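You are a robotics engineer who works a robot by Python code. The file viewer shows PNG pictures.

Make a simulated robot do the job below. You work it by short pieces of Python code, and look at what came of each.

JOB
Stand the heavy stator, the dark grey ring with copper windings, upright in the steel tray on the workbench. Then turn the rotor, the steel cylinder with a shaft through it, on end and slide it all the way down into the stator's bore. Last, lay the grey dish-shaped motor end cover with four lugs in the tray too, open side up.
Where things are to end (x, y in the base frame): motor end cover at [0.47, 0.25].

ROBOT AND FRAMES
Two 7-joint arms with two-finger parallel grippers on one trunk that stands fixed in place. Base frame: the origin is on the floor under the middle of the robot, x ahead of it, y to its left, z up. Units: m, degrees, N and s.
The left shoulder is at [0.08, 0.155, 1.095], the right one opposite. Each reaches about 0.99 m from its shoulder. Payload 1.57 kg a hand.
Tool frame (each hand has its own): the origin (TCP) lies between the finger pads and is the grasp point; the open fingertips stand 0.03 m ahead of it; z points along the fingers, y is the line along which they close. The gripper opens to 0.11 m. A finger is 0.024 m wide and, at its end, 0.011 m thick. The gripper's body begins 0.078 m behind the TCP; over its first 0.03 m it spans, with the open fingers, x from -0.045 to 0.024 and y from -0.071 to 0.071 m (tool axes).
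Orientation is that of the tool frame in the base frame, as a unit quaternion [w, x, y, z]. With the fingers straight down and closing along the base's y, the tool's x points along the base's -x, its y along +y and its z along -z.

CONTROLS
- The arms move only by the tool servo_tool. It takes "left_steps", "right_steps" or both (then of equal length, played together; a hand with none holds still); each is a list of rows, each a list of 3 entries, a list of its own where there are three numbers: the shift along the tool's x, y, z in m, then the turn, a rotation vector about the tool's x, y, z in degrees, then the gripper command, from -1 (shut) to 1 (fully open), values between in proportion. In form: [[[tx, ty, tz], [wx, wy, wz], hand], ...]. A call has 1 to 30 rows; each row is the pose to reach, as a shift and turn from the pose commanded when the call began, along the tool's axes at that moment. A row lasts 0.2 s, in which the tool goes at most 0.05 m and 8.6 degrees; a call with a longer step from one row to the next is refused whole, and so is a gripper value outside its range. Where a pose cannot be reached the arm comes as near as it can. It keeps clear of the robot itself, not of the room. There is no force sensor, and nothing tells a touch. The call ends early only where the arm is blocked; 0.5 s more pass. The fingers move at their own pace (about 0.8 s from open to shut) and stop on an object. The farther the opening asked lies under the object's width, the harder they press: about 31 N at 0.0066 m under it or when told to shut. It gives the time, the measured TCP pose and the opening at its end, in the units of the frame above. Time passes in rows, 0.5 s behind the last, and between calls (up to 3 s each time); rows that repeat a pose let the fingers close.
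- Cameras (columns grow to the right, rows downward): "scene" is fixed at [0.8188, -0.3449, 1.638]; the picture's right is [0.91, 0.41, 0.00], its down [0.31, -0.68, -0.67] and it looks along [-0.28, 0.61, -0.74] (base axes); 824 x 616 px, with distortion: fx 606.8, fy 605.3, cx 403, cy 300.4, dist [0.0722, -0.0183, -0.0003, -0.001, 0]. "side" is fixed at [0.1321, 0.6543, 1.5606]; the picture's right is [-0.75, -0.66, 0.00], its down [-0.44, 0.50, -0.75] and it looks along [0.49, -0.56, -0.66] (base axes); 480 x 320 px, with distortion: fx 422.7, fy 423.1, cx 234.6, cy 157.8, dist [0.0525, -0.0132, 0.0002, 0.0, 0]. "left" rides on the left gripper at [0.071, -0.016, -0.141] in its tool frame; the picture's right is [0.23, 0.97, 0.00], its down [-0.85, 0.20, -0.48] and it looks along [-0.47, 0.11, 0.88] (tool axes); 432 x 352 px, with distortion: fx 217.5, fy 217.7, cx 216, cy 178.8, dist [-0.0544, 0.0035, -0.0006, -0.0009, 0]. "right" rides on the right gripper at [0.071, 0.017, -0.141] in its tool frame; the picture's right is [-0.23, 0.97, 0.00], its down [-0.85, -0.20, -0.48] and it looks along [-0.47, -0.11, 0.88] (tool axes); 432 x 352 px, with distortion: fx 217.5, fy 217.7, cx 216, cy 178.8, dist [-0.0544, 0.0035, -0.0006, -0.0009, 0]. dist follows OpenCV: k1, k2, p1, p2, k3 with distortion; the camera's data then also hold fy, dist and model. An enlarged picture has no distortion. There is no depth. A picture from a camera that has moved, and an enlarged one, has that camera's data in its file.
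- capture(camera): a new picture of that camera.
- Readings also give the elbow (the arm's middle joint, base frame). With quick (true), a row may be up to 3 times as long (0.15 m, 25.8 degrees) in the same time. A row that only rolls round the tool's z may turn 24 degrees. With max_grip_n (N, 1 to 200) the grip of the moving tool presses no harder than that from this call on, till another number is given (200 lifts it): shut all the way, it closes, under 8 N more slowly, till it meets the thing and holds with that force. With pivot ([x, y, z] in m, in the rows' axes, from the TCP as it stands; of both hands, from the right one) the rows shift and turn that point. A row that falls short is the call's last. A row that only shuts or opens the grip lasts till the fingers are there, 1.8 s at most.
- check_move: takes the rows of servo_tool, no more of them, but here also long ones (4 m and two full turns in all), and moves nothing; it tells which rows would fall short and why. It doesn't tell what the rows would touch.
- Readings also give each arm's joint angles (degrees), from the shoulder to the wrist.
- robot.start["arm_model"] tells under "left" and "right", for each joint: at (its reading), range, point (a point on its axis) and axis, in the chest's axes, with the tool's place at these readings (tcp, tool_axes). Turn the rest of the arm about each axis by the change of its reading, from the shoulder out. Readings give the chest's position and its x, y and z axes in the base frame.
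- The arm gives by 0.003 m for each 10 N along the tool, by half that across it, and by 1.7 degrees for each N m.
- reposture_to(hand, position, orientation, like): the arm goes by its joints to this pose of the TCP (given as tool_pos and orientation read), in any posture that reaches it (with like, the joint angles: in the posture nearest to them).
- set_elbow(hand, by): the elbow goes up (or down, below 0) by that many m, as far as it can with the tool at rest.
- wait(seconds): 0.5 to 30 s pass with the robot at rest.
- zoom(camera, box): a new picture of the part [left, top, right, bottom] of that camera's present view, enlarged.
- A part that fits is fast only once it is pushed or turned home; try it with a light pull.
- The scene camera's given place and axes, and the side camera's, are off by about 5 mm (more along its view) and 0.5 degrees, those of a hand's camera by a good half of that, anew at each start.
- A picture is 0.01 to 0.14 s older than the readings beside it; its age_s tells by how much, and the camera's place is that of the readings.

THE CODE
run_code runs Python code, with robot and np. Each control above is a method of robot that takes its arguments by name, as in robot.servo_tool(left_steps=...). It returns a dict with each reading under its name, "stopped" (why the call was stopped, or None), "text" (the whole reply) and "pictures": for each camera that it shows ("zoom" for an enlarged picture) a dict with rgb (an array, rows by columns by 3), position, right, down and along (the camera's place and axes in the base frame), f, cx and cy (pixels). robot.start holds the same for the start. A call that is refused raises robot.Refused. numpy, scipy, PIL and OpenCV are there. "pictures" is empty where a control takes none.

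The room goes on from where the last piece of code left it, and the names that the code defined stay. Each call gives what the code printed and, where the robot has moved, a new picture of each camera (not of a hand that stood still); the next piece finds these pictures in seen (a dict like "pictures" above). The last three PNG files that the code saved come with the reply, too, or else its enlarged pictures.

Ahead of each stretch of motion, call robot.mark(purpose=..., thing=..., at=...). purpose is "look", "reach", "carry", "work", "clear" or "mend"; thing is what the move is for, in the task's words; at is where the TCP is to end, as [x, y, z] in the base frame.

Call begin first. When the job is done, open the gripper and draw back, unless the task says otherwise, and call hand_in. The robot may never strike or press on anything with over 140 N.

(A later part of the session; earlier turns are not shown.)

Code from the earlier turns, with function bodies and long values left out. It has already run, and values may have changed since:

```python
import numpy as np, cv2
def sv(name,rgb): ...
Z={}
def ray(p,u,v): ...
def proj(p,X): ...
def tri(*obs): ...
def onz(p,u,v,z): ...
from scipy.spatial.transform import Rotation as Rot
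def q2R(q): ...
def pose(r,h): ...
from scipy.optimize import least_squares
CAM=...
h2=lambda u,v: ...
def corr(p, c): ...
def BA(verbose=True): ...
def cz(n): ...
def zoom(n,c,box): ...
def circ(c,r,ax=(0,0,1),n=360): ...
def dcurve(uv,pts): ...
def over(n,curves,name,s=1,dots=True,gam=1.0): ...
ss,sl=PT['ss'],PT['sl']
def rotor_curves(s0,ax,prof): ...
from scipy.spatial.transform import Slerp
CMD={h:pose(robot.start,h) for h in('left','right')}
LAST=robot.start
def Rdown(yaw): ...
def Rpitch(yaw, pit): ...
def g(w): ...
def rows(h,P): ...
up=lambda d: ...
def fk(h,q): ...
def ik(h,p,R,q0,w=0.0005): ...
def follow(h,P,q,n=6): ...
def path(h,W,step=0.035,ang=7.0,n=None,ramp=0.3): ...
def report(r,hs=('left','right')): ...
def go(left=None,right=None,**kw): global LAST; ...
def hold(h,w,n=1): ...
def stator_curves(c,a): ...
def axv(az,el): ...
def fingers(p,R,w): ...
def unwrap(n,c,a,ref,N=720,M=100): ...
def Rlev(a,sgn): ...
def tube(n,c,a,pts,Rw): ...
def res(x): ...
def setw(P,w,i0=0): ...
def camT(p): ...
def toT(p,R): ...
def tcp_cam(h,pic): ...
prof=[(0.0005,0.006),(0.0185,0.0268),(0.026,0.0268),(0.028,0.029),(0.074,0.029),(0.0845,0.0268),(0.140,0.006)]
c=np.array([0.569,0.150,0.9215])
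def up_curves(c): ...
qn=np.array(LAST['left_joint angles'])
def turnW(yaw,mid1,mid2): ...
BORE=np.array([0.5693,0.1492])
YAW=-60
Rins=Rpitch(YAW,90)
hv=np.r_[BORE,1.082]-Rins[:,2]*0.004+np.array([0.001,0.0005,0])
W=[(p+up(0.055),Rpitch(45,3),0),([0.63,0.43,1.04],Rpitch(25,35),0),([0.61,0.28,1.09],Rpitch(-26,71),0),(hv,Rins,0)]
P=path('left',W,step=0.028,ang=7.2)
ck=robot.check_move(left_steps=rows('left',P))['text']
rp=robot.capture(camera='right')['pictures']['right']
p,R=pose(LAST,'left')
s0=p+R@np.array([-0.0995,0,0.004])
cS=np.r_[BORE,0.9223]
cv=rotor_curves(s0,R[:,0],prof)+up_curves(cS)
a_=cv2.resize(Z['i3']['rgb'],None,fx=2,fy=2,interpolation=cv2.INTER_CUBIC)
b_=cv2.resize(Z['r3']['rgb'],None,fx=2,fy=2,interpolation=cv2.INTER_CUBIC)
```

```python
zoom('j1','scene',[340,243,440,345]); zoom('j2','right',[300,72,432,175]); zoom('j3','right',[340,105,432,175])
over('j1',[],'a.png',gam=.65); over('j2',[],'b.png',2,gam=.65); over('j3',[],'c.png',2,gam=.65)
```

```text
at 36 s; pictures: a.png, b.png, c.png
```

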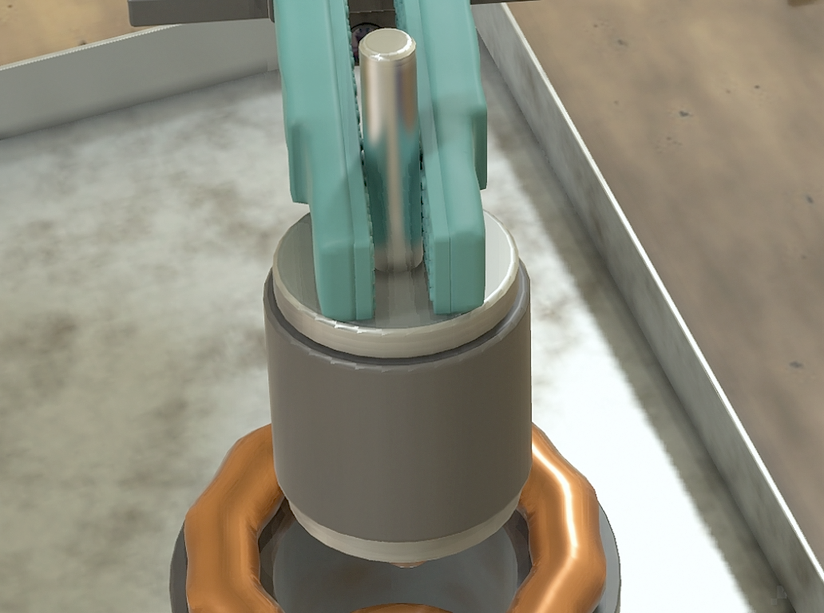

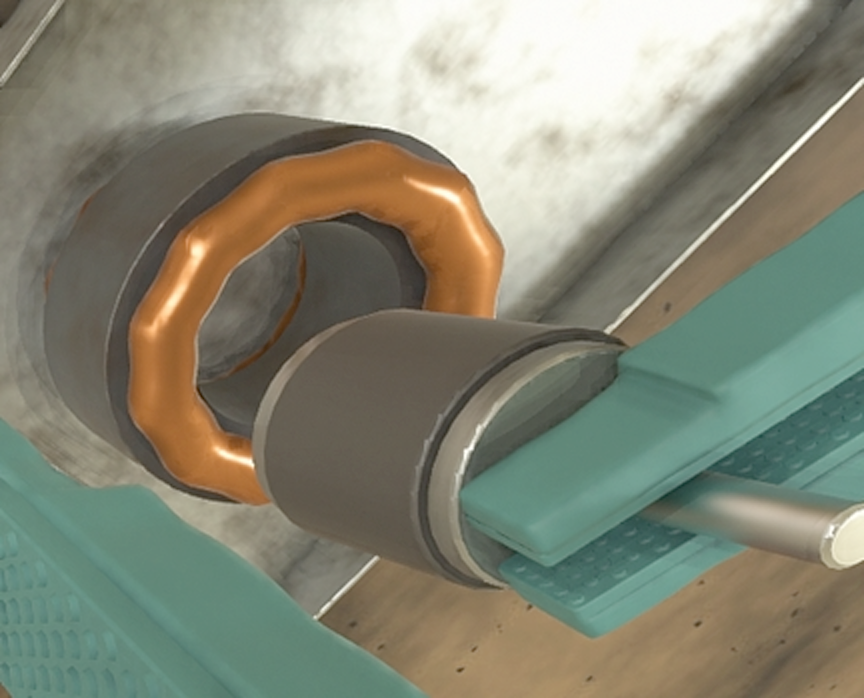

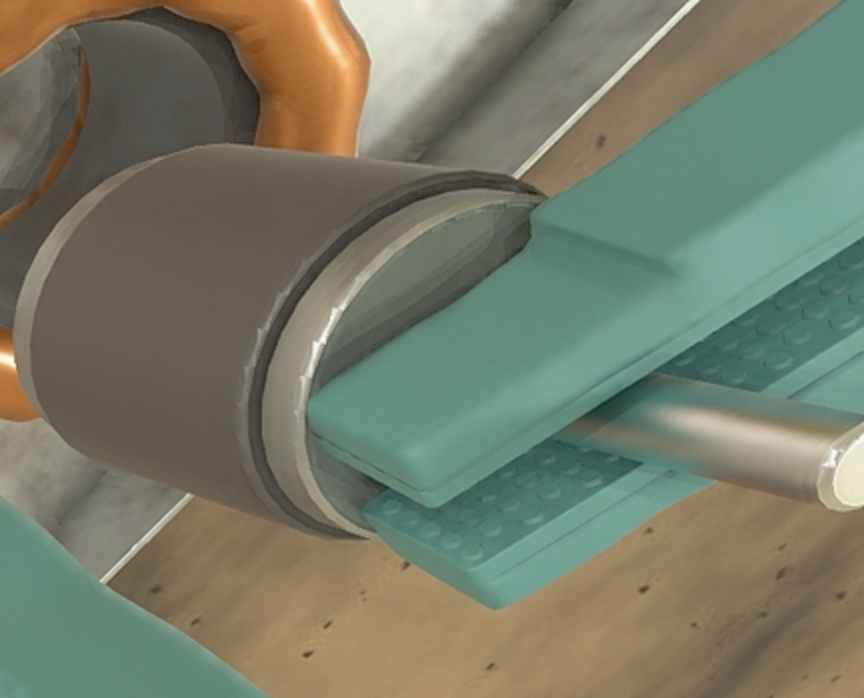

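```python
H=lambda L:(np.array(L,float)-0.5)/2
A_=lambda L:np.array(L,float)
def rays(p,pts):
    pts=np.asarray(pts); d=np.outer((pts[:,0]-p['cx'])/p['f'],p['right'])+np.outer((pts[:,1]-p['cy'])/p['f'],p['down'])+p['along']
    return p['position'],d/np.linalg.norm(d,axis=1)[:,None]
def r_sil(p,c,a,r,pts):
    o,d=rays(p,pts); n=np.cross(d,a); n/=np.linalg.norm(n,axis=1)[:,None]
    return (np.abs(n@(c-o))-r)*1000
def r_circ(p,c,a,r,pts):
    return dcurve(proj(p,circ(c,r,a,181)),pts)*((c-p['position'])@p['along'])/p['f']*1000
def r_pt(p,c,uv): return (proj(p,c)[0]-uv)*((c-p['position'])@p['along'])/p['f']*1000
def snap(n,pts,closed_dirs=None,w=2.5):
    """move hand-picked points to the strongest edge close by"""
    im=cv2.GaussianBlur(Z[n]['rgb'].astype(np.float32),(0,0),0.8); out=[]
    pts=np.asarray(pts,float); tg=np.gradient(pts,axis=0); tg/=np.linalg.norm(tg,axis=1)[:,None]
    for q,t in zip(pts,tg):
        nn=np.array([-t[1],t[0]]); s=np.arange(-w-1,w+1.01,0.1); k=np.arange(-3,4)
        G=q+s[:,None,None]*nn+k[None,:,None]*t
        v=cv2.remap(im,G[...,0].astype(np.float32),G[...,1].astype(np.float32),cv2.INTER_CUBIC).mean(1)
        gd=np.linalg.norm(v[10:]-v[:-10],axis=1); sm=s[5:-5]; gd[np.abs(sm)>w]=0
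        out.append(q+nn*sm[np.argmax(gd)])
    return np.array(out)
# profile: rb_t, ring r, core bottom t, core r, core top t, ring top t, length
F_rot={'j1':[('sil',snap('j1',[(265,310),(269,400),(274,460)])),('sil',snap('j1',[(530,300),(531,380),(531,450)])),
  ('cb',snap('j1',[(290,497),(320,521),(360,537),(405,542),(450,535),(490,517),(518,492)])),
  ('rb',snap('j1',[(297,518),(330,545),(365,558),(405,563),(450,555),(485,538),(510,514)])),
  ('rt',A_([(280,275),(300,305),(340,324),(400,331),(450,319),(490,297),(514,265)])),
  ('ct',A_([(275,322),(310,352),(350,366),(400,370),(450,362),(495,340),(522,305)])),('top',A_((386,42)))],
 'j2':[('sil',snap('j2',H([(400,309),(500,320),(570,328)]),w=1.5)),('sil',snap('j2',H([(310,531),(380,557),(440,579)]),w=1.5)),
  ('rb',snap('j2',H([(253,440),(262,395),(290,355),(325,330)]),w=1.5)),('cb',snap('j2',H([(266,460),(272,410),(300,368),(340,332)]),w=1.5)),
  ('rt',H([(462,500),(466,455),(490,412),(530,377),(570,353)])),('ct',H([(415,500),(425,450),(455,402),(500,360),(550,335)])),('top',H((851,538)))]}
F_old={'rotA':[('sil',snap('rotA',[(200,163),(300,138),(390,114)])),('sil',snap('rotA',[(290,457),(380,434),(460,414)])),('top',A_((741,183))),
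   ('rt',snap('rotA',[(478,132),(505,175),(528,230),(540,290),(538,345)])),('ct',snap('rotA',[(445,130),(478,180),(500,245),(511,310),(507,370)])),('bot',A_((73,355)))],
 'rotB':[('sil',snap('rotB',H([(460,141),(580,134),(700,128)]),w=1.5)),('sil',snap('rotB',H([(470,490),(580,483),(700,476)]),w=1.5)),('top',H((68,334))),
   ('rt',snap('rotB',H([(380,180),(362,245),(356,320),(360,400),(372,448)]),w=1.5)),('bot',H((896,288)))]}
F_sta={'j2':[('st',H([(108,370),(118,300),(155,235),(215,178),(290,138),(350,127)])),('sb',snap('j2',H([(46,320),(60,250),(100,188),(170,137),(235,114)]),w=1.5)),
   ('ss',snap('j2',H([(75,415),(100,434),(120,448)]),w=1.5)),('bo',H([(340,222),(375,236),(398,268),(402,300)]))],
 'st1':[('st',A_([(183,275),(205,340),(260,395),(330,426),(410,436),(500,422),(570,385),(620,330)])),('ss',snap('st1',[(183,290),(189,340),(193,380)])),('ss',snap('st1',[(642,280),(640,330),(638,365)])),
   ('sb',snap('st1',[(290,530),(340,549),(410,557),(470,551),(520,533)]))],
 'st2':[('st',H([(225,275),(265,340),(340,385),(400,402),(470,408),(540,402),(610,378),(680,330)])),('sb',snap('st2',H([(290,520),(350,553),(410,567),(470,571),(540,565),(610,543)]),w=1.5))]}
def rot_res(p,s0,a,pf,F):
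    trb,rr,tcb,rc,tct,trt,L=pf; r=[]
    for k,pts in F:
        if k=='sil': r.append(r_sil(p,s0,a,rc,pts))
        elif k=='top': r.append(r_pt(p,s0+a*L,pts))
        elif k=='bot': r.append(r_pt(p,s0,pts))
        else:
            t,rad={'rb':(trb,rr),'cb':(tcb,rc),'ct':(tct,rc-0.0003),'rt':(trt,rr-0.0003)}[k]; r.append(r_circ(p,s0+a*t,a,rad,pts))
    return np.concatenate(r)
def sta_res(p,c,sp,F):
    R,hl,rb=sp; z=np.array([0,0,1.]); r=[]
    for k,pts in F:
        r.append(r_sil(p,c,z,R,pts) if k=='ss' else r_circ(p,*{'st':(c+z*hl,z,R-0.0003),'sb':(c-z*hl,z,R),'bo':(c+z*(hl-0.002),z,rb)}[k],pts))
    return np.concatenate(r)
def tilt2a(x,y): a=np.array([x,y,1.]); return a/np.linalg.norm(a)
pf0=np.array([0.019,0.0268,0.028,0.029,0.074,0.084,0.140]); sp0=np.array([0.055,0.0245,0.030])
def res(x,show=False):
    s0=x[0:3]; a=tilt2a(*x[3:5]); c=x[5:8]; pf=x[8:15]; sp=x[15:18]; dc=x[18:24]; so=x[24:27]; ao=axv(x[27],x[28])
    pic=lambda n: corr(cz(n),dc) if CAM[n]=='right' else cz(n)
    out={}
    for n,F in F_rot.items(): out['rot '+n]=rot_res(pic(n),s0,a,pf,F)
    for n,F in F_old.items(): out['old '+n]=rot_res(pic(n),so,ao,pf,F)
    for n,F in F_sta.items(): out['sta '+n]=sta_res(pic(n),c,sp,F)
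    if show:
        for k,v in out.items(): print(k,np.round(v,2))
    return np.r_[np.concatenate(list(out.values()))/0.25,(pf-pf0)/0.002,(sp-sp0)/0.001,dc[:3]/0.002,dc[3:]/np.radians(0.2)]
x0=np.r_[0.578,0.136,0.983,-0.07,0.12,cS,pf0,sp0,np.zeros(6),ss,0.785,0]
sc=np.r_[[.001]*3,.01,.01,[.001]*13,[.001]*3,[.003]*3,[.001]*3,.01,.01]
s=least_squares(res,x0,x_scale=sc,loss='soft_l1'); res(s.x,True); x=s.x
cov=np.linalg.inv(s.jac.T@s.jac); print('sd',np.sqrt(np.diag(cov))[:8])
print('stub tip',x[:3],'axis',tilt2a(*x[3:5]),'tilt',np.degrees(np.arctan(x[3:5])),'stator',x[5:8],'pf',x[8:15],'sp',x[15:18],'dc',x[18:24])
p,R=pose(LAST,'left'); print('in tool: tip',R.T@(x[:3]-p),'axis',R.T@tilt2a(*x[3:5]))
XF=x.copy()
```

```text
rot j1 [-0.02  0.06  0.17  0.07  0.07  0.04 -0.31 -0.09  0.05  0.07  0.03 -0.06
 -0.14  0.2  -0.06 -0.15 -0.07 -0.16 -0.08  0.16 -0.56 -0.06 -0.06  0.07
 -0.52 -0.6   0.06 -0.21  0.15  0.34  0.42  0.42  0.17 -0.47  0.08  0.02]
rot j2 [-0.11 -0.23 -0.12 -0.15  0.14 -0.2   0.11  0.04  0.1   0.15  0.13  0.12
  0.03 -0.15 -1.54  0.2   0.58  0.05  0.61 -0.33 -0.06 -0.47 -0.52 -0.15
  0.2   0.08]
old rotA [-0.1  -0.03 -0.07  0.06  0.02 -0.02 -0.21  0.1   0.03  0.93 -0.06  0.42
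  0.03  0.3  -0.07 -0.22 -0.15  0.36 -0.1   0.21]
old rotB [ 0.32  0.13  0.16  0.52  0.41  0.33  0.03  0.04 -0.16  0.35 -0.17 -0.17
 -0.1  -0.27  0.53]
sta j2 [-0.88  0.08 -0.11 -0.49 -0.1   0.13  0.22  1.15  0.78  0.11  0.01 -0.7
  0.22 -0.1  -0.95 -0.19  0.55  0.82]
sta st1 [-0.15  0.24  0.31  0.17  0.08  0.39  0.34  0.34  0.02  0.09 -0.07 -0.27
 -0.15 -0.15 -0.09 -0.03 -0.18 -0.3  -0.26]
sta st2 [-0.3   0.4   0.16  0.02 -0.12  0.05 -0.33 -0.26  0.07  0.14 -0.03 -0.07
 -0.04  0.05]
sd [0.0002 0.0004 0.0008 0.003  0.006  0.0001 0.0001 0.0002]
stub tip [0.5806 0.1326 0.9797] axis [-0.0857  0.154   0.9843] tilt [-4.9741  8.8943] stator [0.5693 0.149  0.9224] pf [0.0198 0.0264 0.0286 0.0294 0.0772 0.085  0.1412] sp [0.0549 0.0245 0.0309] dc [-0.0002 -0.0026 -0.0009 -0.0108  0.0012 -0.0011]
in tool: tip [-0.1025 -0.0006  0.0218] axis [ 0.9838  0.003  -0.179 ]
at 36 s; pictures: none, as the robot has not moved
```

```python
def align(tip,a,tip_to):
    p,R=CMD['left']; v=np.cross(a,[0,0,1.]); Rc=Rot.from_rotvec(v/np.linalg.norm(v)*np.arcsin(np.linalg.norm(v))).as_matrix()
    return np.array(tip_to)+Rc@(p-tip), Rc@R
BORE=XF[5:7].copy()
tip1=np.r_[BORE,0.958]
pn,Rn=align(XF[:3],tilt2a(*XF[3:5]),tip1); print(pn,Rn)
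P=path('left',[(pn+up(0.012),Rn,0),(pn,Rn,0)],step=0.008,ang=3,ramp=0.4)
print(len(P),robot.check_move(left_steps=rows('left',P+[(pn-up(.04),Rn,0),(pn-up(.08),Rn,0)]))['text'])
robot.mark(purpose='carry',thing='rotor',at=[float(a) for a in pn])
r=go(left=P)
zoom('k1','scene',[335,255,440,398]); zoom('k2','right',[300,72,432,175])
profF=[(0.0005,0.006),(XF[8],XF[9]),(XF[10],XF[11]),(XF[12],XF[11]),(XF[13],XF[9]),(XF[14],0.005)]
cv=rotor_curves(tip1,np.array([0,0,1.]),profF)
over('k1',cv+up_curves(XF[5:8])[:2],'a.png',gam=.65); over('k2',cv+up_curves(XF[5:8])[:2],'b.png',2,gam=.65)
```

```text
[0.5659 0.1535 1.0629] [[ 0.0857 -0.8661  0.4924]
 [-0.154  -0.4998 -0.8523]
 [ 0.9843 -0.0028 -0.1762]]
7 every row is in reach
t 37.6 stopped None
left [0.5676 0.1526 1.0618] err mm [ 1.7 -0.9 -1.1] deg(base) [ 0.04 -0.06  0.13] open 0.0117 [35.5, 27.7, 8.2, 124.0, -98.0, -69.5, -155.0] [0.2615, 0.3247, 1.4016]
at 38 s; pictures: scene, left, side, a.png, b.png
```

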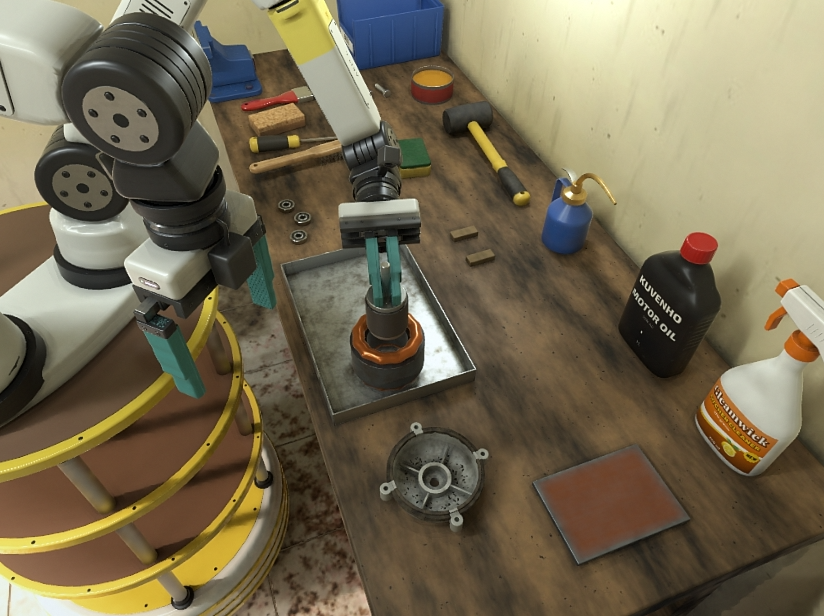

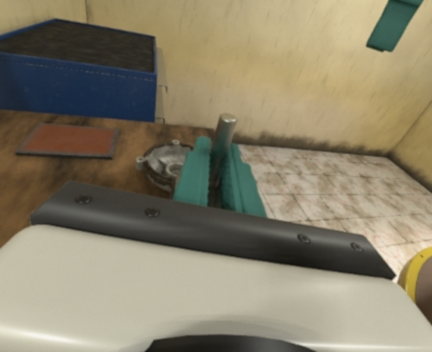

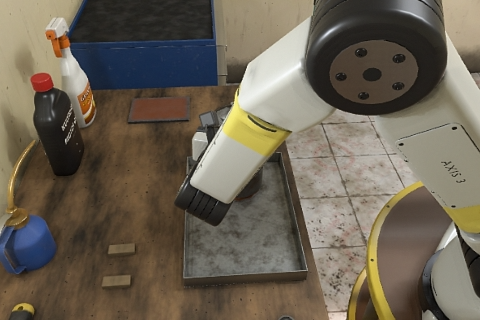

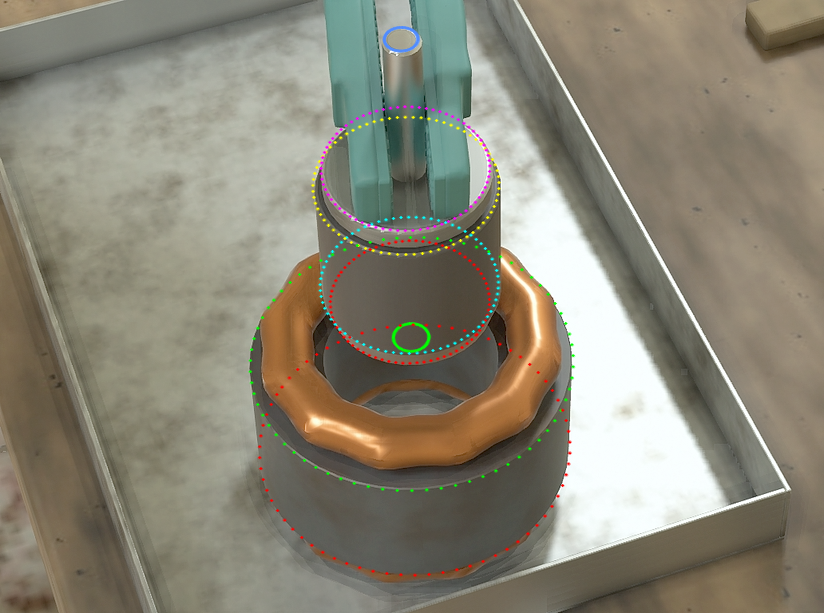

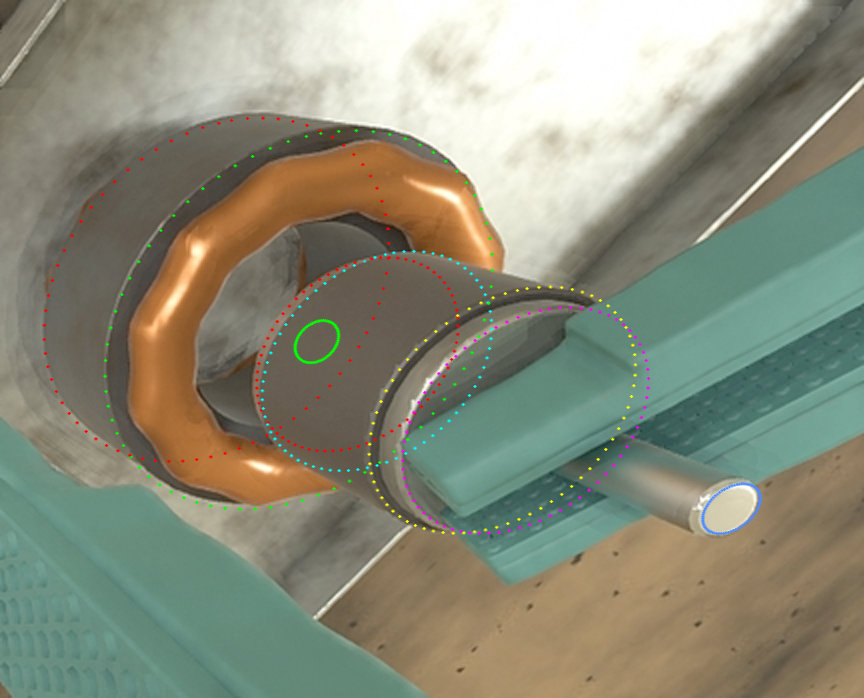

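```python
p,R=CMD['left']
tgt=p-up(0.077)
P=path('left',[(tgt,R,0)],step=0.0065,ramp=0.25); print(len(P))
robot.mark(purpose='work',thing='rotor',at=[float(a) for a in tgt])
r=go(left=P)
zoom('l1','scene',[335,280,440,398]); zoom('l2','right',[300,72,432,175])
cv=rotor_curves(np.r_[BORE,0.881],np.array([0,0,1.]),profF)[3:]
over('l1',cv+up_curves(XF[5:8])[:2],'a.png',gam=.65); over('l2',cv+up_curves(XF[5:8])[:2],'b.png',2,gam=.65)
```

```text
14
t 40.6 stopped stopped in row 13 (left hand): the arm was blocked; the commanded pose is now the measured one
left [0.5697 0.153  1.0221] err mm [ 3.8 -0.5 36.2] deg(base) [-3.11 -1.68 -0.53] open 0.0118 [37.0, 35.5, 8.5, 122.9, -97.2, -71.8, -161.8] [0.2906, 0.3517, 1.3606]
time: 40.6
left_tool_pos: [0.5697, 0.153, 1.0221]
left_orientation: [0.335, 0.645, -0.377, 0.575]
left_opening: 0.0118
left_joint angles: [37.0, 35.5, 8.5, 122.9, -97.2, -71.8, -161.8]
left_elbow: [0.2906, 0.3517, 1.3606]
right_tool_pos: [0.51, -0.0735, 1.1896]
right_orientation: [-0.002, 0.001, 1.0, 0.0]
right_opening: 0.1101
right_joint angles: [-17.4, 9.2, 0.0, 96.9, -9.0, 76.9, 19.8]
right_elbow: [0.1782, -0.1852, 1.4751]
left joints allow a turn about the tool's z of: [10.0, -330.0]
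chest position: [0.0835, 0.0007, 1.0939]
chest axes: [[1.0, -0.0003, -0.0033], [0.0003, 1.0, -0.0008], [0.0033, 0.0008, 1.0]]
stopped in row 13 (left hand): the arm was blocked; the commanded pose is now the measured one
at 41 s; pictures: scene, left, side, a.png, b.png
```

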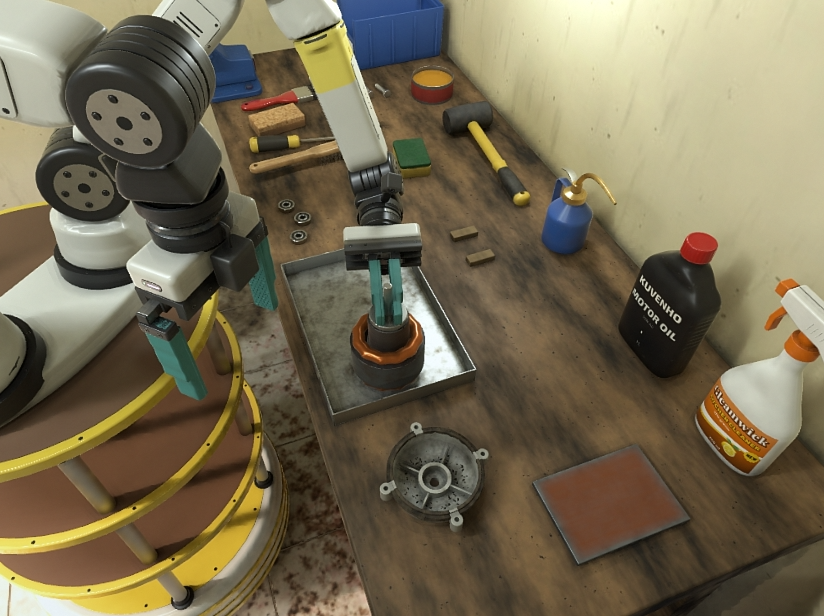

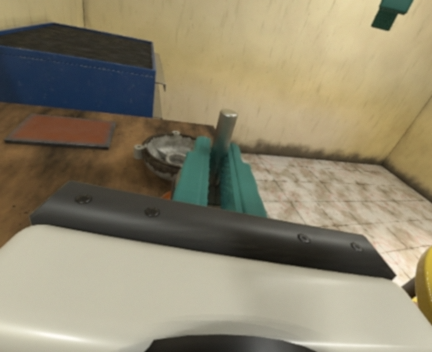

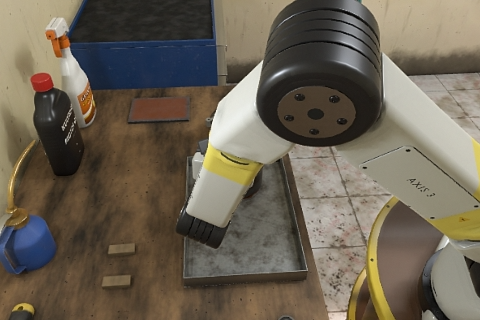

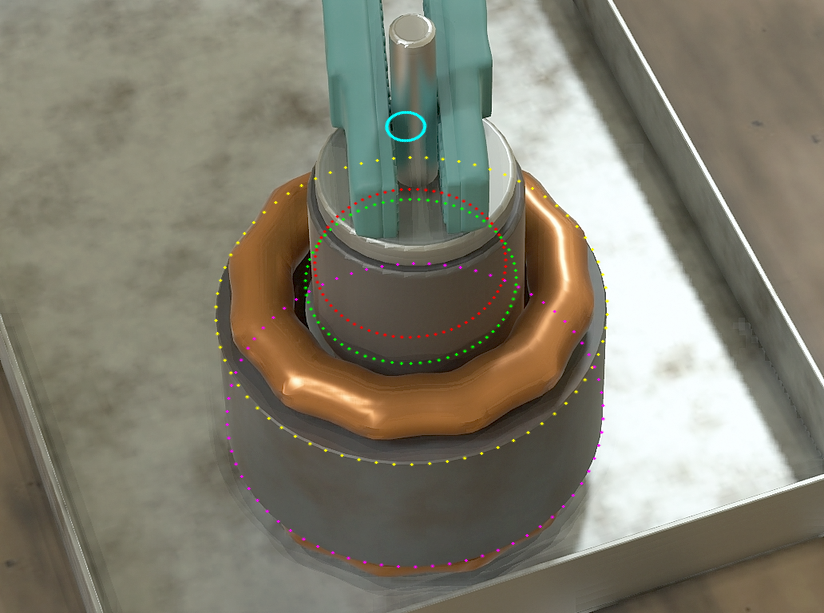

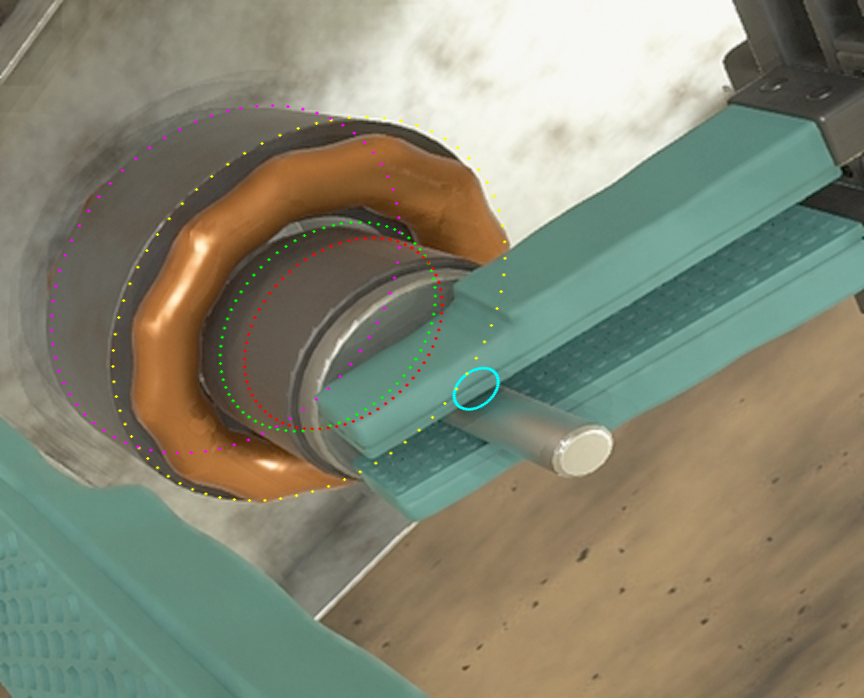

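```python
CMD['left']=pose(LAST,'left'); CMD['right']=pose(LAST,'right')
print(Z['l1']['f']/606.8, Z['l2']['f']/217.5)
zoom('l3','right',[325,88,400,150]); zoom('l4','left',[140,40,300,215])
im=Z['l1']['rgb'][140:480,200:630]
sv('a.png',(255*(cv2.resize(im,None,fx=2,fy=2,interpolation=cv2.INTER_CUBIC)/255.)**0.55).astype(np.uint8))
over('l3',[],'b.png',2,gam=.55)
a_=cv2.resize(Z['l4']['rgb'],None,fx=2,fy=2,interpolation=cv2.INTER_CUBIC); b_=cv2.resize(Z['i3']['rgb'],None,fx=2,fy=2,interpolation=cv2.INTER_CUBIC)
sv('c.png',np.hstack([b_[250:650,300:600],a_[250:650,300:600]]))
```

```text
5.191331575477917 2.9158620689655175
at 41 s; pictures: a.png, b.png, c.png
```

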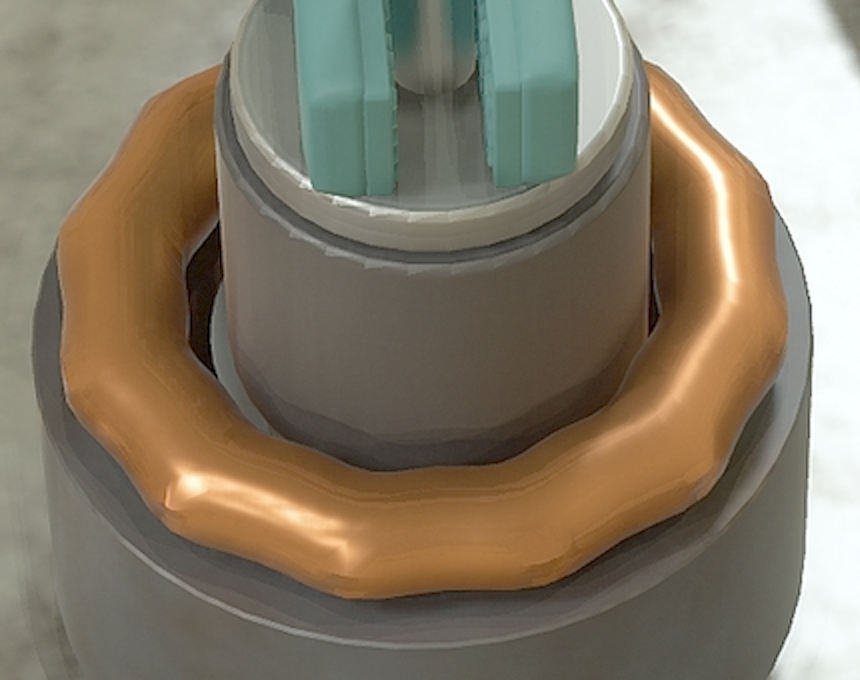

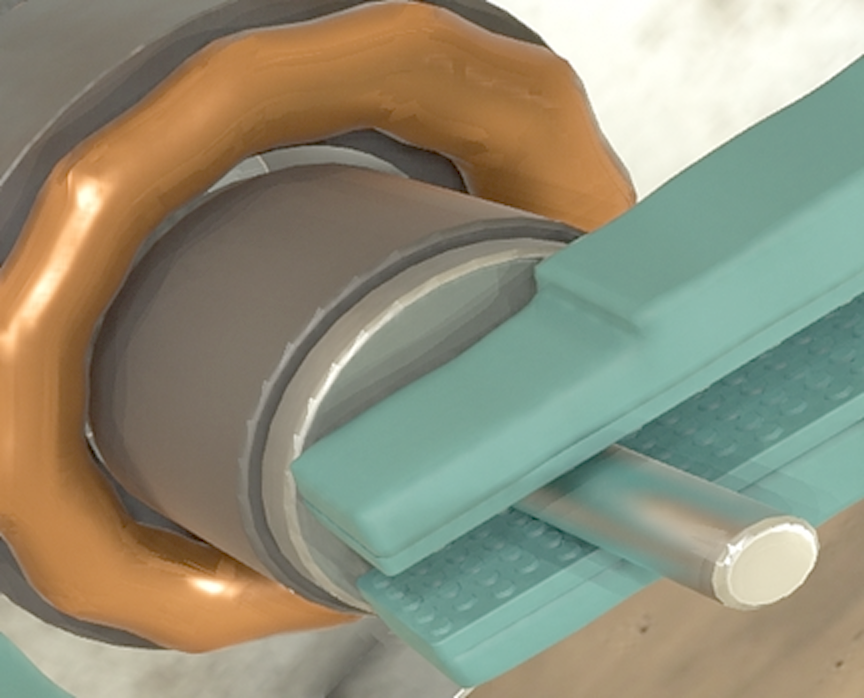

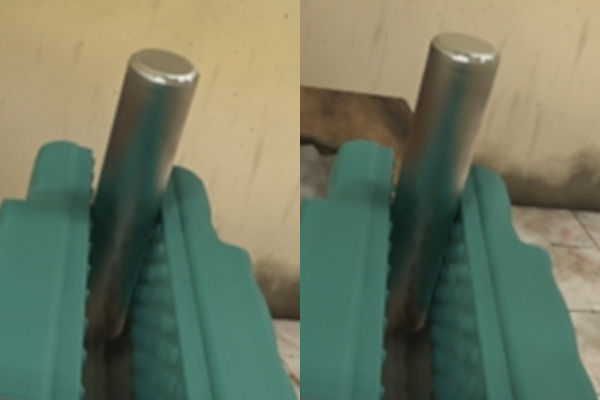

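```python
C1=lambda L:(np.array(L,float)-0.5)/2+[200,140]
PF=XF[8:15].copy(); SPF=XF[15:18].copy()
def fit(F_rot,F_sta,tip0,c0,show=True,fixc=0.001):
    def res(x,show=False):
        s0=x[0:3]; a=tilt2a(*x[3:5]); c=x[5:8]; dc=x[8:14]
        pic=lambda n: corr(cz(n),dc) if CAM[n]=='right' else cz(n)
        out={}
        for n,F in F_rot.items(): out['rot '+n]=rot_res(pic(n),s0,a,PF,F)
        for n,F in F_sta.items(): out['sta '+n]=sta_res(pic(n),c,SPF,F)
        if show:
            for k,v in out.items(): print(k,np.round(v,2))
        return np.r_[np.concatenate(list(out.values()))/0.25,dc[:3]/0.002,dc[3:]/np.radians(0.2),(c[2]-0.9224)/0.0001]
    s=least_squares(res,np.r_[tip0,0.001,0.001,c0,np.zeros(6)],x_scale=np.r_[[.001]*3,.01,.01,[.001]*6,[.003]*3],loss='soft_l1'); x=s.x
    if show: res(x,True)
    a=tilt2a(*x[3:5])
    print('tip',x[:3],'tilt deg',np.degrees(np.arctan(x[3:5])),'stator',x[5:8],'dc',x[8:])
    for t in(0.02,0.0286,0.077,0.141): print(' t',t,'offset mm',np.round(((x[:3]+a*t)[:2]-x[5:7])*1000,2),'z',round(x[2]+a[2]*t,4))
    print(' sd',np.sqrt(np.diag(np.linalg.inv(s.jac.T@s.jac)))[:8]*1000)
    return x
Fr={'l1':[('sil',snap('l1',C1([(216,160),(221,240),(228,330)]))),('sil',snap('l1',C1([(650,130),(650,220),(648,320)]))),
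   ('rt',C1([(236,95),(265,150),(320,196),(380,213),(440,216),(500,206),(560,182),(605,140),(630,80)])),
   ('ct',C1([(225,150),(265,210),(330,252),(400,267),(460,268),(530,250),(590,212),(635,150)])),('top',A_((412,29)))],
  'l3':[('sil',snap('l3',H([(350,168),(430,185),(520,210)]))),('sil',snap('l3',H([(130,497),(200,537),(280,585)]))),
   ('rt',H([(300,440),(325,385),(370,332),(430,288),(490,262)])),('ct',H([(247,470),(258,410),(290,350),(340,298),(400,255),(470,226)])),('top',H((771,563)))]}
Fs={'l1':[('st',C1([(36,370),(60,455),(120,535),(200,595),(300,636),(400,647),(520,634),(640,590),(740,510),(795,425)])),
   ('ss',snap('l1',C1([(38,420),(50,520),(58,600)]))),('ss',snap('l1',C1([(812,360),(809,450),(805,560)]))),('sb',snap('l1',[(290,540),(340,560),(410,567),(470,561),(520,541)]))],
  'l2':[('st',H([(112,370),(122,295),(158,230),(218,172),(290,133),(350,121)])),('sb',snap('l2',H([(48,320),(62,245),(103,182),(172,131),(238,106)]),w=1.5)),('ss',snap('l2',H([(78,412),(100,430),(122,445)]),w=1.5))]}
X2=fit(Fr,Fs,np.r_[BORE,0.92],XF[5:8])
p,R=pose(LAST,'left'); print('in tool',R.T@(X2[:3]-p),R.T@tilt2a(*X2[3:5]))
print('right of scene',Z['l1']['right'])
```

```text
rot l1 [ 0.14  0.18  0.14 -0.01  0.12  0.08  0.32  0.21  0.59  0.19  0.02  0.04
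  0.5   0.54  0.59 -0.22 -0.21 -0.04 -0.32 -0.15 -0.2  -0.44 -0.51 -0.15
 -0.07]
rot l3 [-0.2   0.1   0.11 -0.02  0.13 -0.03  0.19  0.29  0.09 -0.06 -0.03 -0.53
 -0.12 -0.04 -0.36 -0.24  0.06  0.1   0.26]
sta l1 [-0.14 -0.14 -0.3  -0.05  0.36  0.   -0.28 -0.24 -0.36  0.   -0.59 -0.08
 -0.02 -0.04 -0.01 -0.09  1.65  1.1  -0.13  0.37 -0.05]
sta l2 [-0.85  0.01 -0.06 -0.42 -0.26 -0.18  0.23  0.96  0.45  0.03  0.74 -0.84
  0.19  0.03]
tip [0.5713 0.1498 0.9203] tilt deg [ 0.4488 -0.643 ] stator [0.5694 0.1489 0.9224] dc [-0.0012 -0.0015  0.0003 -0.0029  0.0057  0.0014]
 t 0.02 offset mm [2.09 0.63] z 0.9403
 t 0.0286 offset mm [2.15 0.54] z 0.9489
 t 0.077 offset mm [ 2.53 -0.  ] z 0.9973
 t 0.141 offset mm [ 3.03 -0.72] z 1.0613
 sd [0.2118 0.3301 0.5599 2.878  4.6049 0.1035 0.1362 0.0996]
in tool [-0.1007  0.0003  0.0153] [ 0.9948 -0.0027 -0.1016]
right of scene [0.9111 0.4122 0.    ]
at 41 s; pictures: none, as the robot has not moved
```

```python
def sil_pts(p,s0,a,r,ts):
    out=[]
    for sg in(1,-1):
        pts=[]
        for t in ts:
            c=s0+a*t; v=p['position']-c; v=v-a*(v@a); d=np.linalg.norm(v); e1=v/d; e2=np.cross(a,e1)
            pts.append(c+r*(e1*(r/d)+sg*e2*np.sqrt(1-(r/d)**2)))
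        out.append(proj(p,np.array(pts)))
    return out
def match(nref,uvref,n,uvguess,hw=26,sw=22):
    T=cv2.getRectSubPix(Z[nref]['rgb'].astype(np.float32),(2*hw+1,2*hw+1),tuple(map(float,uvref)))
    I=cv2.getRectSubPix(Z[n]['rgb'].astype(np.float32),(2*(hw+sw)+1,)*2,tuple(map(float,uvguess)))
    yy,xx=np.mgrid[-hw:hw+1,-hw:hw+1]; M=((xx**2+yy**2)<=hw*hw).astype(np.float32)
    Rm=cv2.matchTemplate(I,T,cv2.TM_CCOEFF_NORMED,mask=M); j,i=np.unravel_index(np.argmax(Rm),Rm.shape)
    j=min(max(j,1),2*sw-1); i=min(max(i,1),2*sw-1)
    f=lambda a,b,c:0.5*(a-c)/(a-2*b+c)
    return np.array(uvguess)+[i-sw+f(*Rm[j,i-1:i+2]),j-sw+f(*Rm[j-1:j+2,i])],Rm[j,i]
CNT=[0]
def measure(tip,tilt,c0,ts=np.linspace(0.040,0.072,9)):
    CNT[0]+=1; n1,n2,n3=['a%d_%d'%(CNT[0],i) for i in(1,2,3)]
    zoom(n1,'scene',[335,276,440,394]); zoom(n2,'right',[300,72,432,175]); zoom(n3,'right',[325,88,400,150])
    a=tilt2a(*tilt); x=np.r_[tip,tilt,c0,np.zeros(6)]
    tops={}
    for n,nref,uv,hw in((n1,'l1',(412,29),24),(n3,'l3',H((771,563)),25)):
        tops[n],sc_=match(nref,uv,n,proj(cz(n),tip+a*PF[6])[0],hw); print('match',round(sc_,2),end=' ')
    # stator edges: reuse the picked points, moved by the picture shift of the winding
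    Fs2={}
    for n,nref,uvs in((n1,'l1',[(292,385),(385,415)]),(n2,'l2',[(98,118),(77,165)])):
        off=np.array([Z[n]['cx']-Z[nref]['cx'],Z[n]['cy']-Z[nref]['cy']])
        d=np.mean([match(nref,uv,n,np.array(uv)+off,28,12)[0]-uv for uv in uvs],0); print('stator shift px',np.round(d-off,2),end=' ')
        Fs2[n]=[(k,pts+d) for k,pts in Fs[nref]]
    print()
    import io,contextlib
    with contextlib.redirect_stdout(io.StringIO()):
        x=fit({n:[('top',tops[n])] for n in tops},Fs2,tip,c0,False)
        dcp=lambda n:(corr(cz(n),x[8:14]) if CAM[n]=='right' else cz(n))
        top=x[:3]+tilt2a(*x[3:5])*PF[6]; x[3:5]=tilt; x[:3]=top-a*PF[6]
    for it,w in enumerate((6,3,2)):
        Fr2={n:[('sil',snap(n,q,w=w)) for q in sil_pts(dcp(n),x[:3],tilt2a(*x[3:5]),PF[3],ts)]+[('top',tops[n])]*2 for n in(n1,n3)}
        if it<2:
            with contextlib.redirect_stdout(io.StringIO()): x=fit(Fr2,Fs2,x[:3],x[5:8],False)
        else: x=fit(Fr2,Fs2,x[:3],x[5:8],False)
    cv=rotor_curves(x[:3],tilt2a(*x[3:5]),profF)[3:]+up_curves(x[5:8])[:1]
    Z['tmp']=Z[n3]; 
    for n,nm,s_ in((n1,'a.png',1),(n3,'b.png',2)):
        p_=dcp(n); im=(255*(cv2.resize(Z[n]['rgb'],None,fx=s_,fy=s_,interpolation=cv2.INTER_CUBIC)/255.)**0.6).astype(np.uint8)
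        for c in cv:
            for u,v in ((proj(p_,c)+.5)*s_-.5)[::6]: cv2.circle(im,(int(u*16),int(v*16)),14,(0,255,0),-1,cv2.LINE_AA,4)
        for k,pts in Fr2[n]:
            for u,v in (np.atleast_2d(pts)+.5)*s_-.5: cv2.circle(im,(int(u*16),int(v*16)),24,(255,0,0),-1,cv2.LINE_AA,4)
        sv(nm,im)
    return x
print('--- check of the automatic fit at rest'); Xc=measure(X2[:3],X2[3:5],X2[5:8])
tip2=np.r_[X2[5:7],X2[2]+0.003]
pn,Rn=align(X2[:3],tilt2a(*X2[3:5]),tip2); p,R=CMD['left']; print('move mm',(pn-p)*1000)
robot.mark(purpose='mend',thing='rotor',at=[float(a) for a in pn])
r=go(left=[(p+up(0.002),R,0),((p+pn)/2+up(0.0015),Slerp([0,1],Rot.from_matrix([R,Rn]))(0.5).as_matrix(),0),(pn,Rn,0)])
X3=measure(tip2,np.zeros(2),X2[5:8])
```

```text
--- check of the automatic fit at rest
match 0.94 match 0.99 stator shift px [-0.03  0.01] stator shift px [ 0. -0.] 
code37:18: RuntimeWarning: invalid value encountered in sqrt
  print(' sd',np.sqrt(np.diag(np.linalg.inv(s.jac.T@s.jac)))[:8]*1000)
tip [0.5713 0.1494 0.9193] tilt deg [ 0.3633 -0.2053] stator [0.5694 0.1489 0.9224] dc [ 0.0001 -0.0026  0.0004 -0.0056  0.0038  0.0006]
 t 0.02 offset mm [2.02 0.43] z 0.9393
 t 0.0286 offset mm [2.07 0.4 ] z 0.9479
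 t 0.077 offset mm [2.38 0.22] z 0.9963
 t 0.141 offset mm [ 2.79 -0.01] z 1.0603
 sd [0.1644 0.2902 0.585  2.2242 4.3219 0.1041 0.1374 0.1004]
move mm [-2.7271  0.2828  2.9417]
t 41.7 stopped None
left [0.565  0.1547 1.0236] err mm [-2.   1.4 -1.4] deg(base) [ 0.02 -0.32  0.34] open 0.0117 [37.6, 35.5, 8.7, 123.6, -96.8, -72.6, -163.1] [0.2894, 0.353, 1.3645]
match 0.88 match 0.98 stator shift px [-0.06  0.01] stator shift px [-1.45  2.54] 
tip [0.5687 0.1488 0.9209] tilt deg [-0.5294  0.2156] stator [0.5694 0.1489 0.9224] dc [ 0.0005 -0.0003  0.0011 -0.0061  0.0027  0.0014]
 t 0.02 offset mm [-0.91 -0.02] z 0.9409
 t 0.0286 offset mm [-0.99  0.01] z 0.9495
 t 0.077 offset mm [-1.43  0.19] z 0.9979
 t 0.141 offset mm [-2.02  0.43] z 1.0619
 sd [0.1681 0.3048 0.6772 2.5988 4.9037 0.1029 0.1363 0.101 ]
at 42 s; pictures: scene, left, side, a.png, b.png
```

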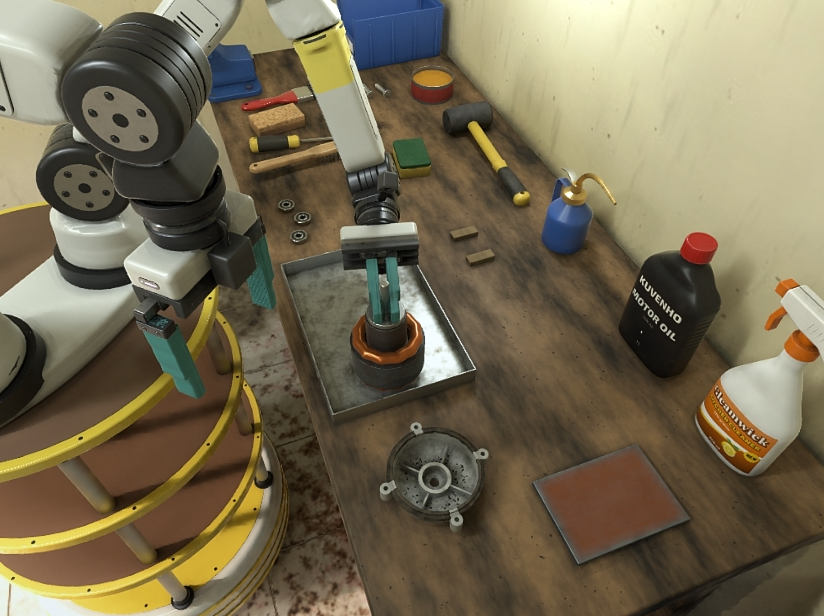

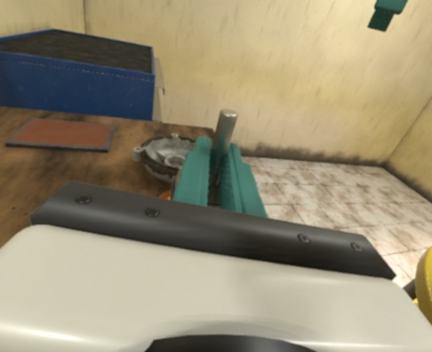

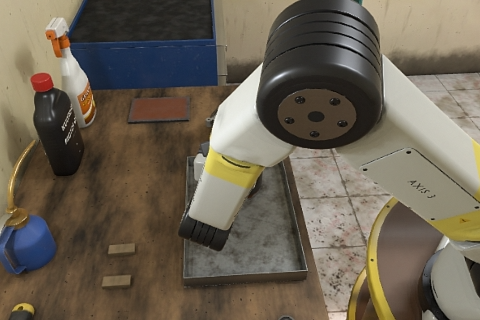

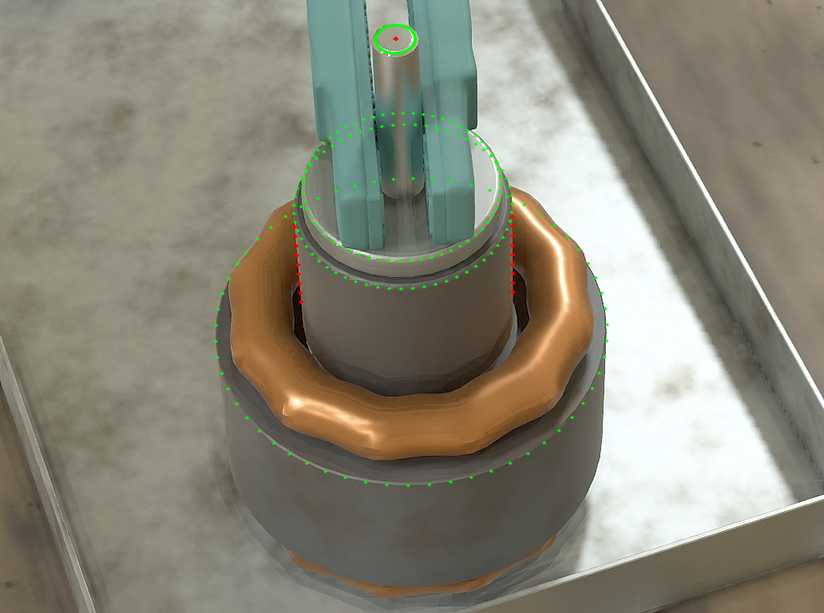

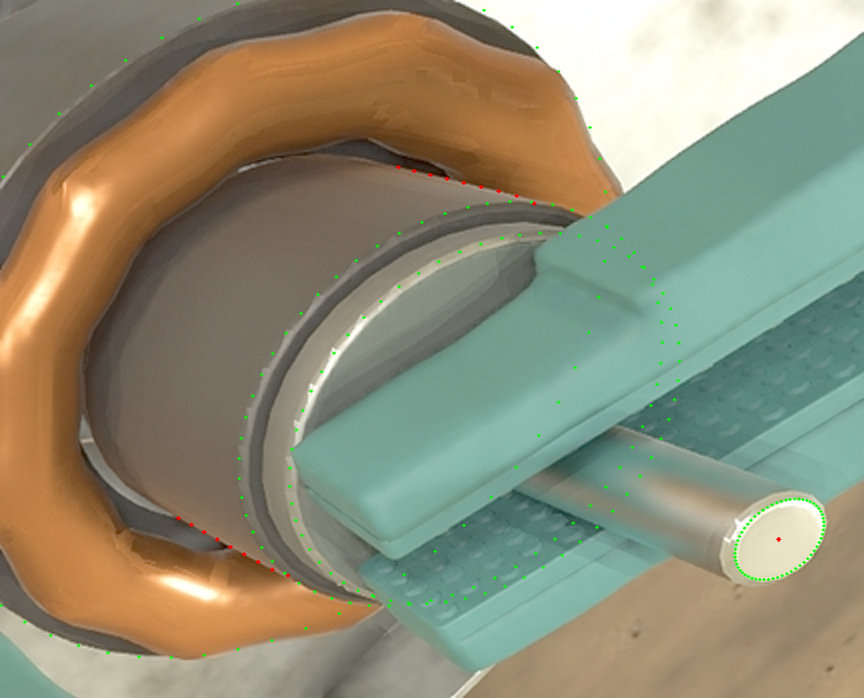

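```python
tip3=np.r_[X3[5:7],X3[2]]
pn,Rn=align(X3[:3],tilt2a(*X3[3:5]),tip3); p,R=CMD['left']; print('move mm',(pn-p)*1000)
robot.mark(purpose='work',thing='rotor',at=[float(a) for a in pn-up(0.007)])
r=go(left=[(pn,Rn,0),(pn-up(0.0025),Rn,0),(pn-up(0.007),Rn,0)])
print(pose(r,'right')[0],r['chest position'])
X4=measure(tip3-up(0.005),np.zeros(2),X3[5:8],ts=np.linspace(0.045,0.072,9))
```

```text
move mm [ 1.6842 -0.2953  0.0271]
t 42.6 stopped None
left [0.5664 0.1526 1.0217] err mm [-2.3 -0.4  3.6] deg(base) [-0.63 -0.79  0.29] open 0.0117 [37.5, 36.3, 8.8, 123.2, -96.7, -72.8, -163.1] [0.2921, 0.3557, 1.3607]
[ 0.507  -0.0739  1.1895] [0.0828, 0.0008, 1.094]
match 0.91 match 0.99 stator shift px [-0.13  0.08] stator shift px [-2.01  3.44] 
tip [0.5702 0.1481 0.9189] tilt deg [-0.4822  0.5595] stator [0.5694 0.1489 0.9224] dc [ 0.0006 -0.0001  0.0015 -0.0048  0.0029  0.0017]
 t 0.02 offset mm [ 0.62 -0.6 ] z 0.9389
 t 0.0286 offset mm [ 0.55 -0.52] z 0.9475
 t 0.077 offset mm [ 0.14 -0.04] z 0.9959
 t 0.141 offset mm [-0.39  0.58] z 1.0599
 sd [0.1751 0.3208 0.6529 2.552  4.841  0.1031 0.1366 0.1014]
at 43 s; pictures: scene, side, a.png, b.png
```

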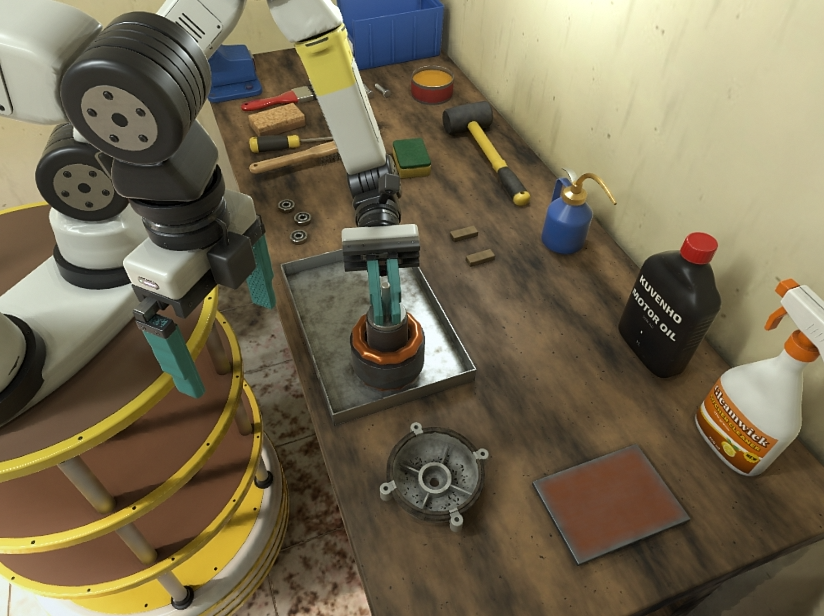

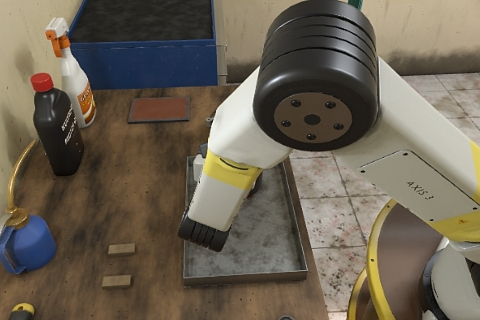

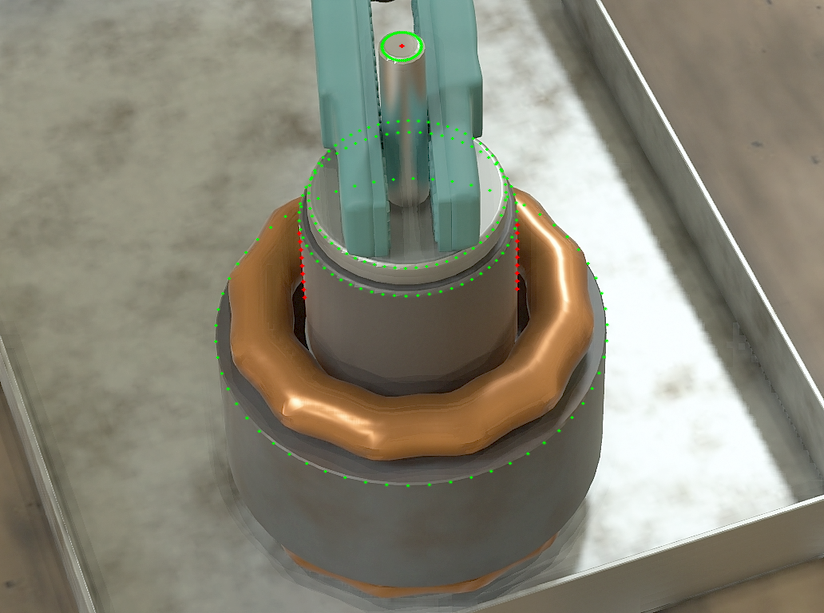

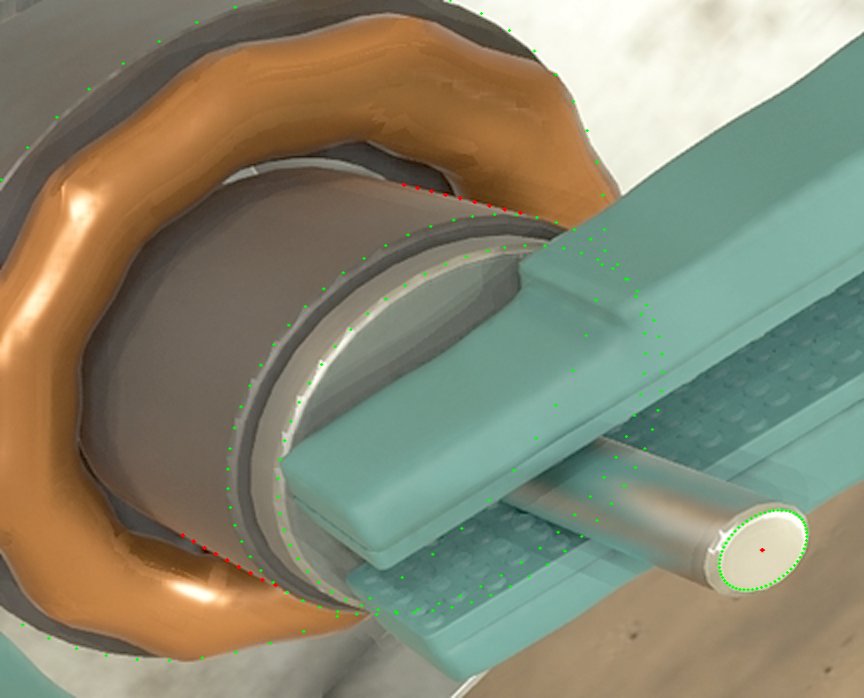

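```python
p,R=CMD['left']
d=np.array([-0.72,0.69,0])
robot.mark(purpose='work',thing='rotor',at=[float(a) for a in p+d*0.0016+up(0.002)])
r=go(left=[(p+up(0.003)+d*0.0004,R,0),(p+up(0.003)+d*0.001,R,0),(p+up(0.0025)+d*0.0016,R,0)])
print(pose(r,'right')[0],r['chest position'])
X5=measure(X4[:3]-up(0.001),np.zeros(2),X4[5:8],ts=np.linspace(0.045,0.072,9))
```

```text
t 43.7 stopped None
left [0.5669 0.152  1.0176] err mm [-0.6 -2.1 -3. ] deg(base) [-0.2  -0.38  0.25] open 0.0118 [37.6, 36.2, 8.6, 123.3, -96.9, -72.4, -163.1] [0.2921, 0.3557, 1.3607]
[ 0.5078 -0.0742  1.1891] [0.0837, 0.0006, 1.0939]
match 0.92 match 0.96 stator shift px [-0.02 -0.3 ] stator shift px [-0.96  2.  ] 
tip [0.5693 0.1486 0.9153] tilt deg [-0.4079  0.6599] stator [0.5694 0.149  0.9224] dc [ 0.0008 -0.0004  0.0012 -0.0062  0.0023  0.0012]
 t 0.02 offset mm [-0.19 -0.15] z 0.9353
 t 0.0286 offset mm [-0.25 -0.06] z 0.9439
 t 0.077 offset mm [-0.59  0.5 ] z 0.9923
 t 0.141 offset mm [-1.05  1.24] z 1.0563
 sd [0.176  0.3226 0.6694 2.6716 5.1162 0.1038 0.1365 0.1018]
at 44 s; pictures: scene, left, side, a.png, b.png
```

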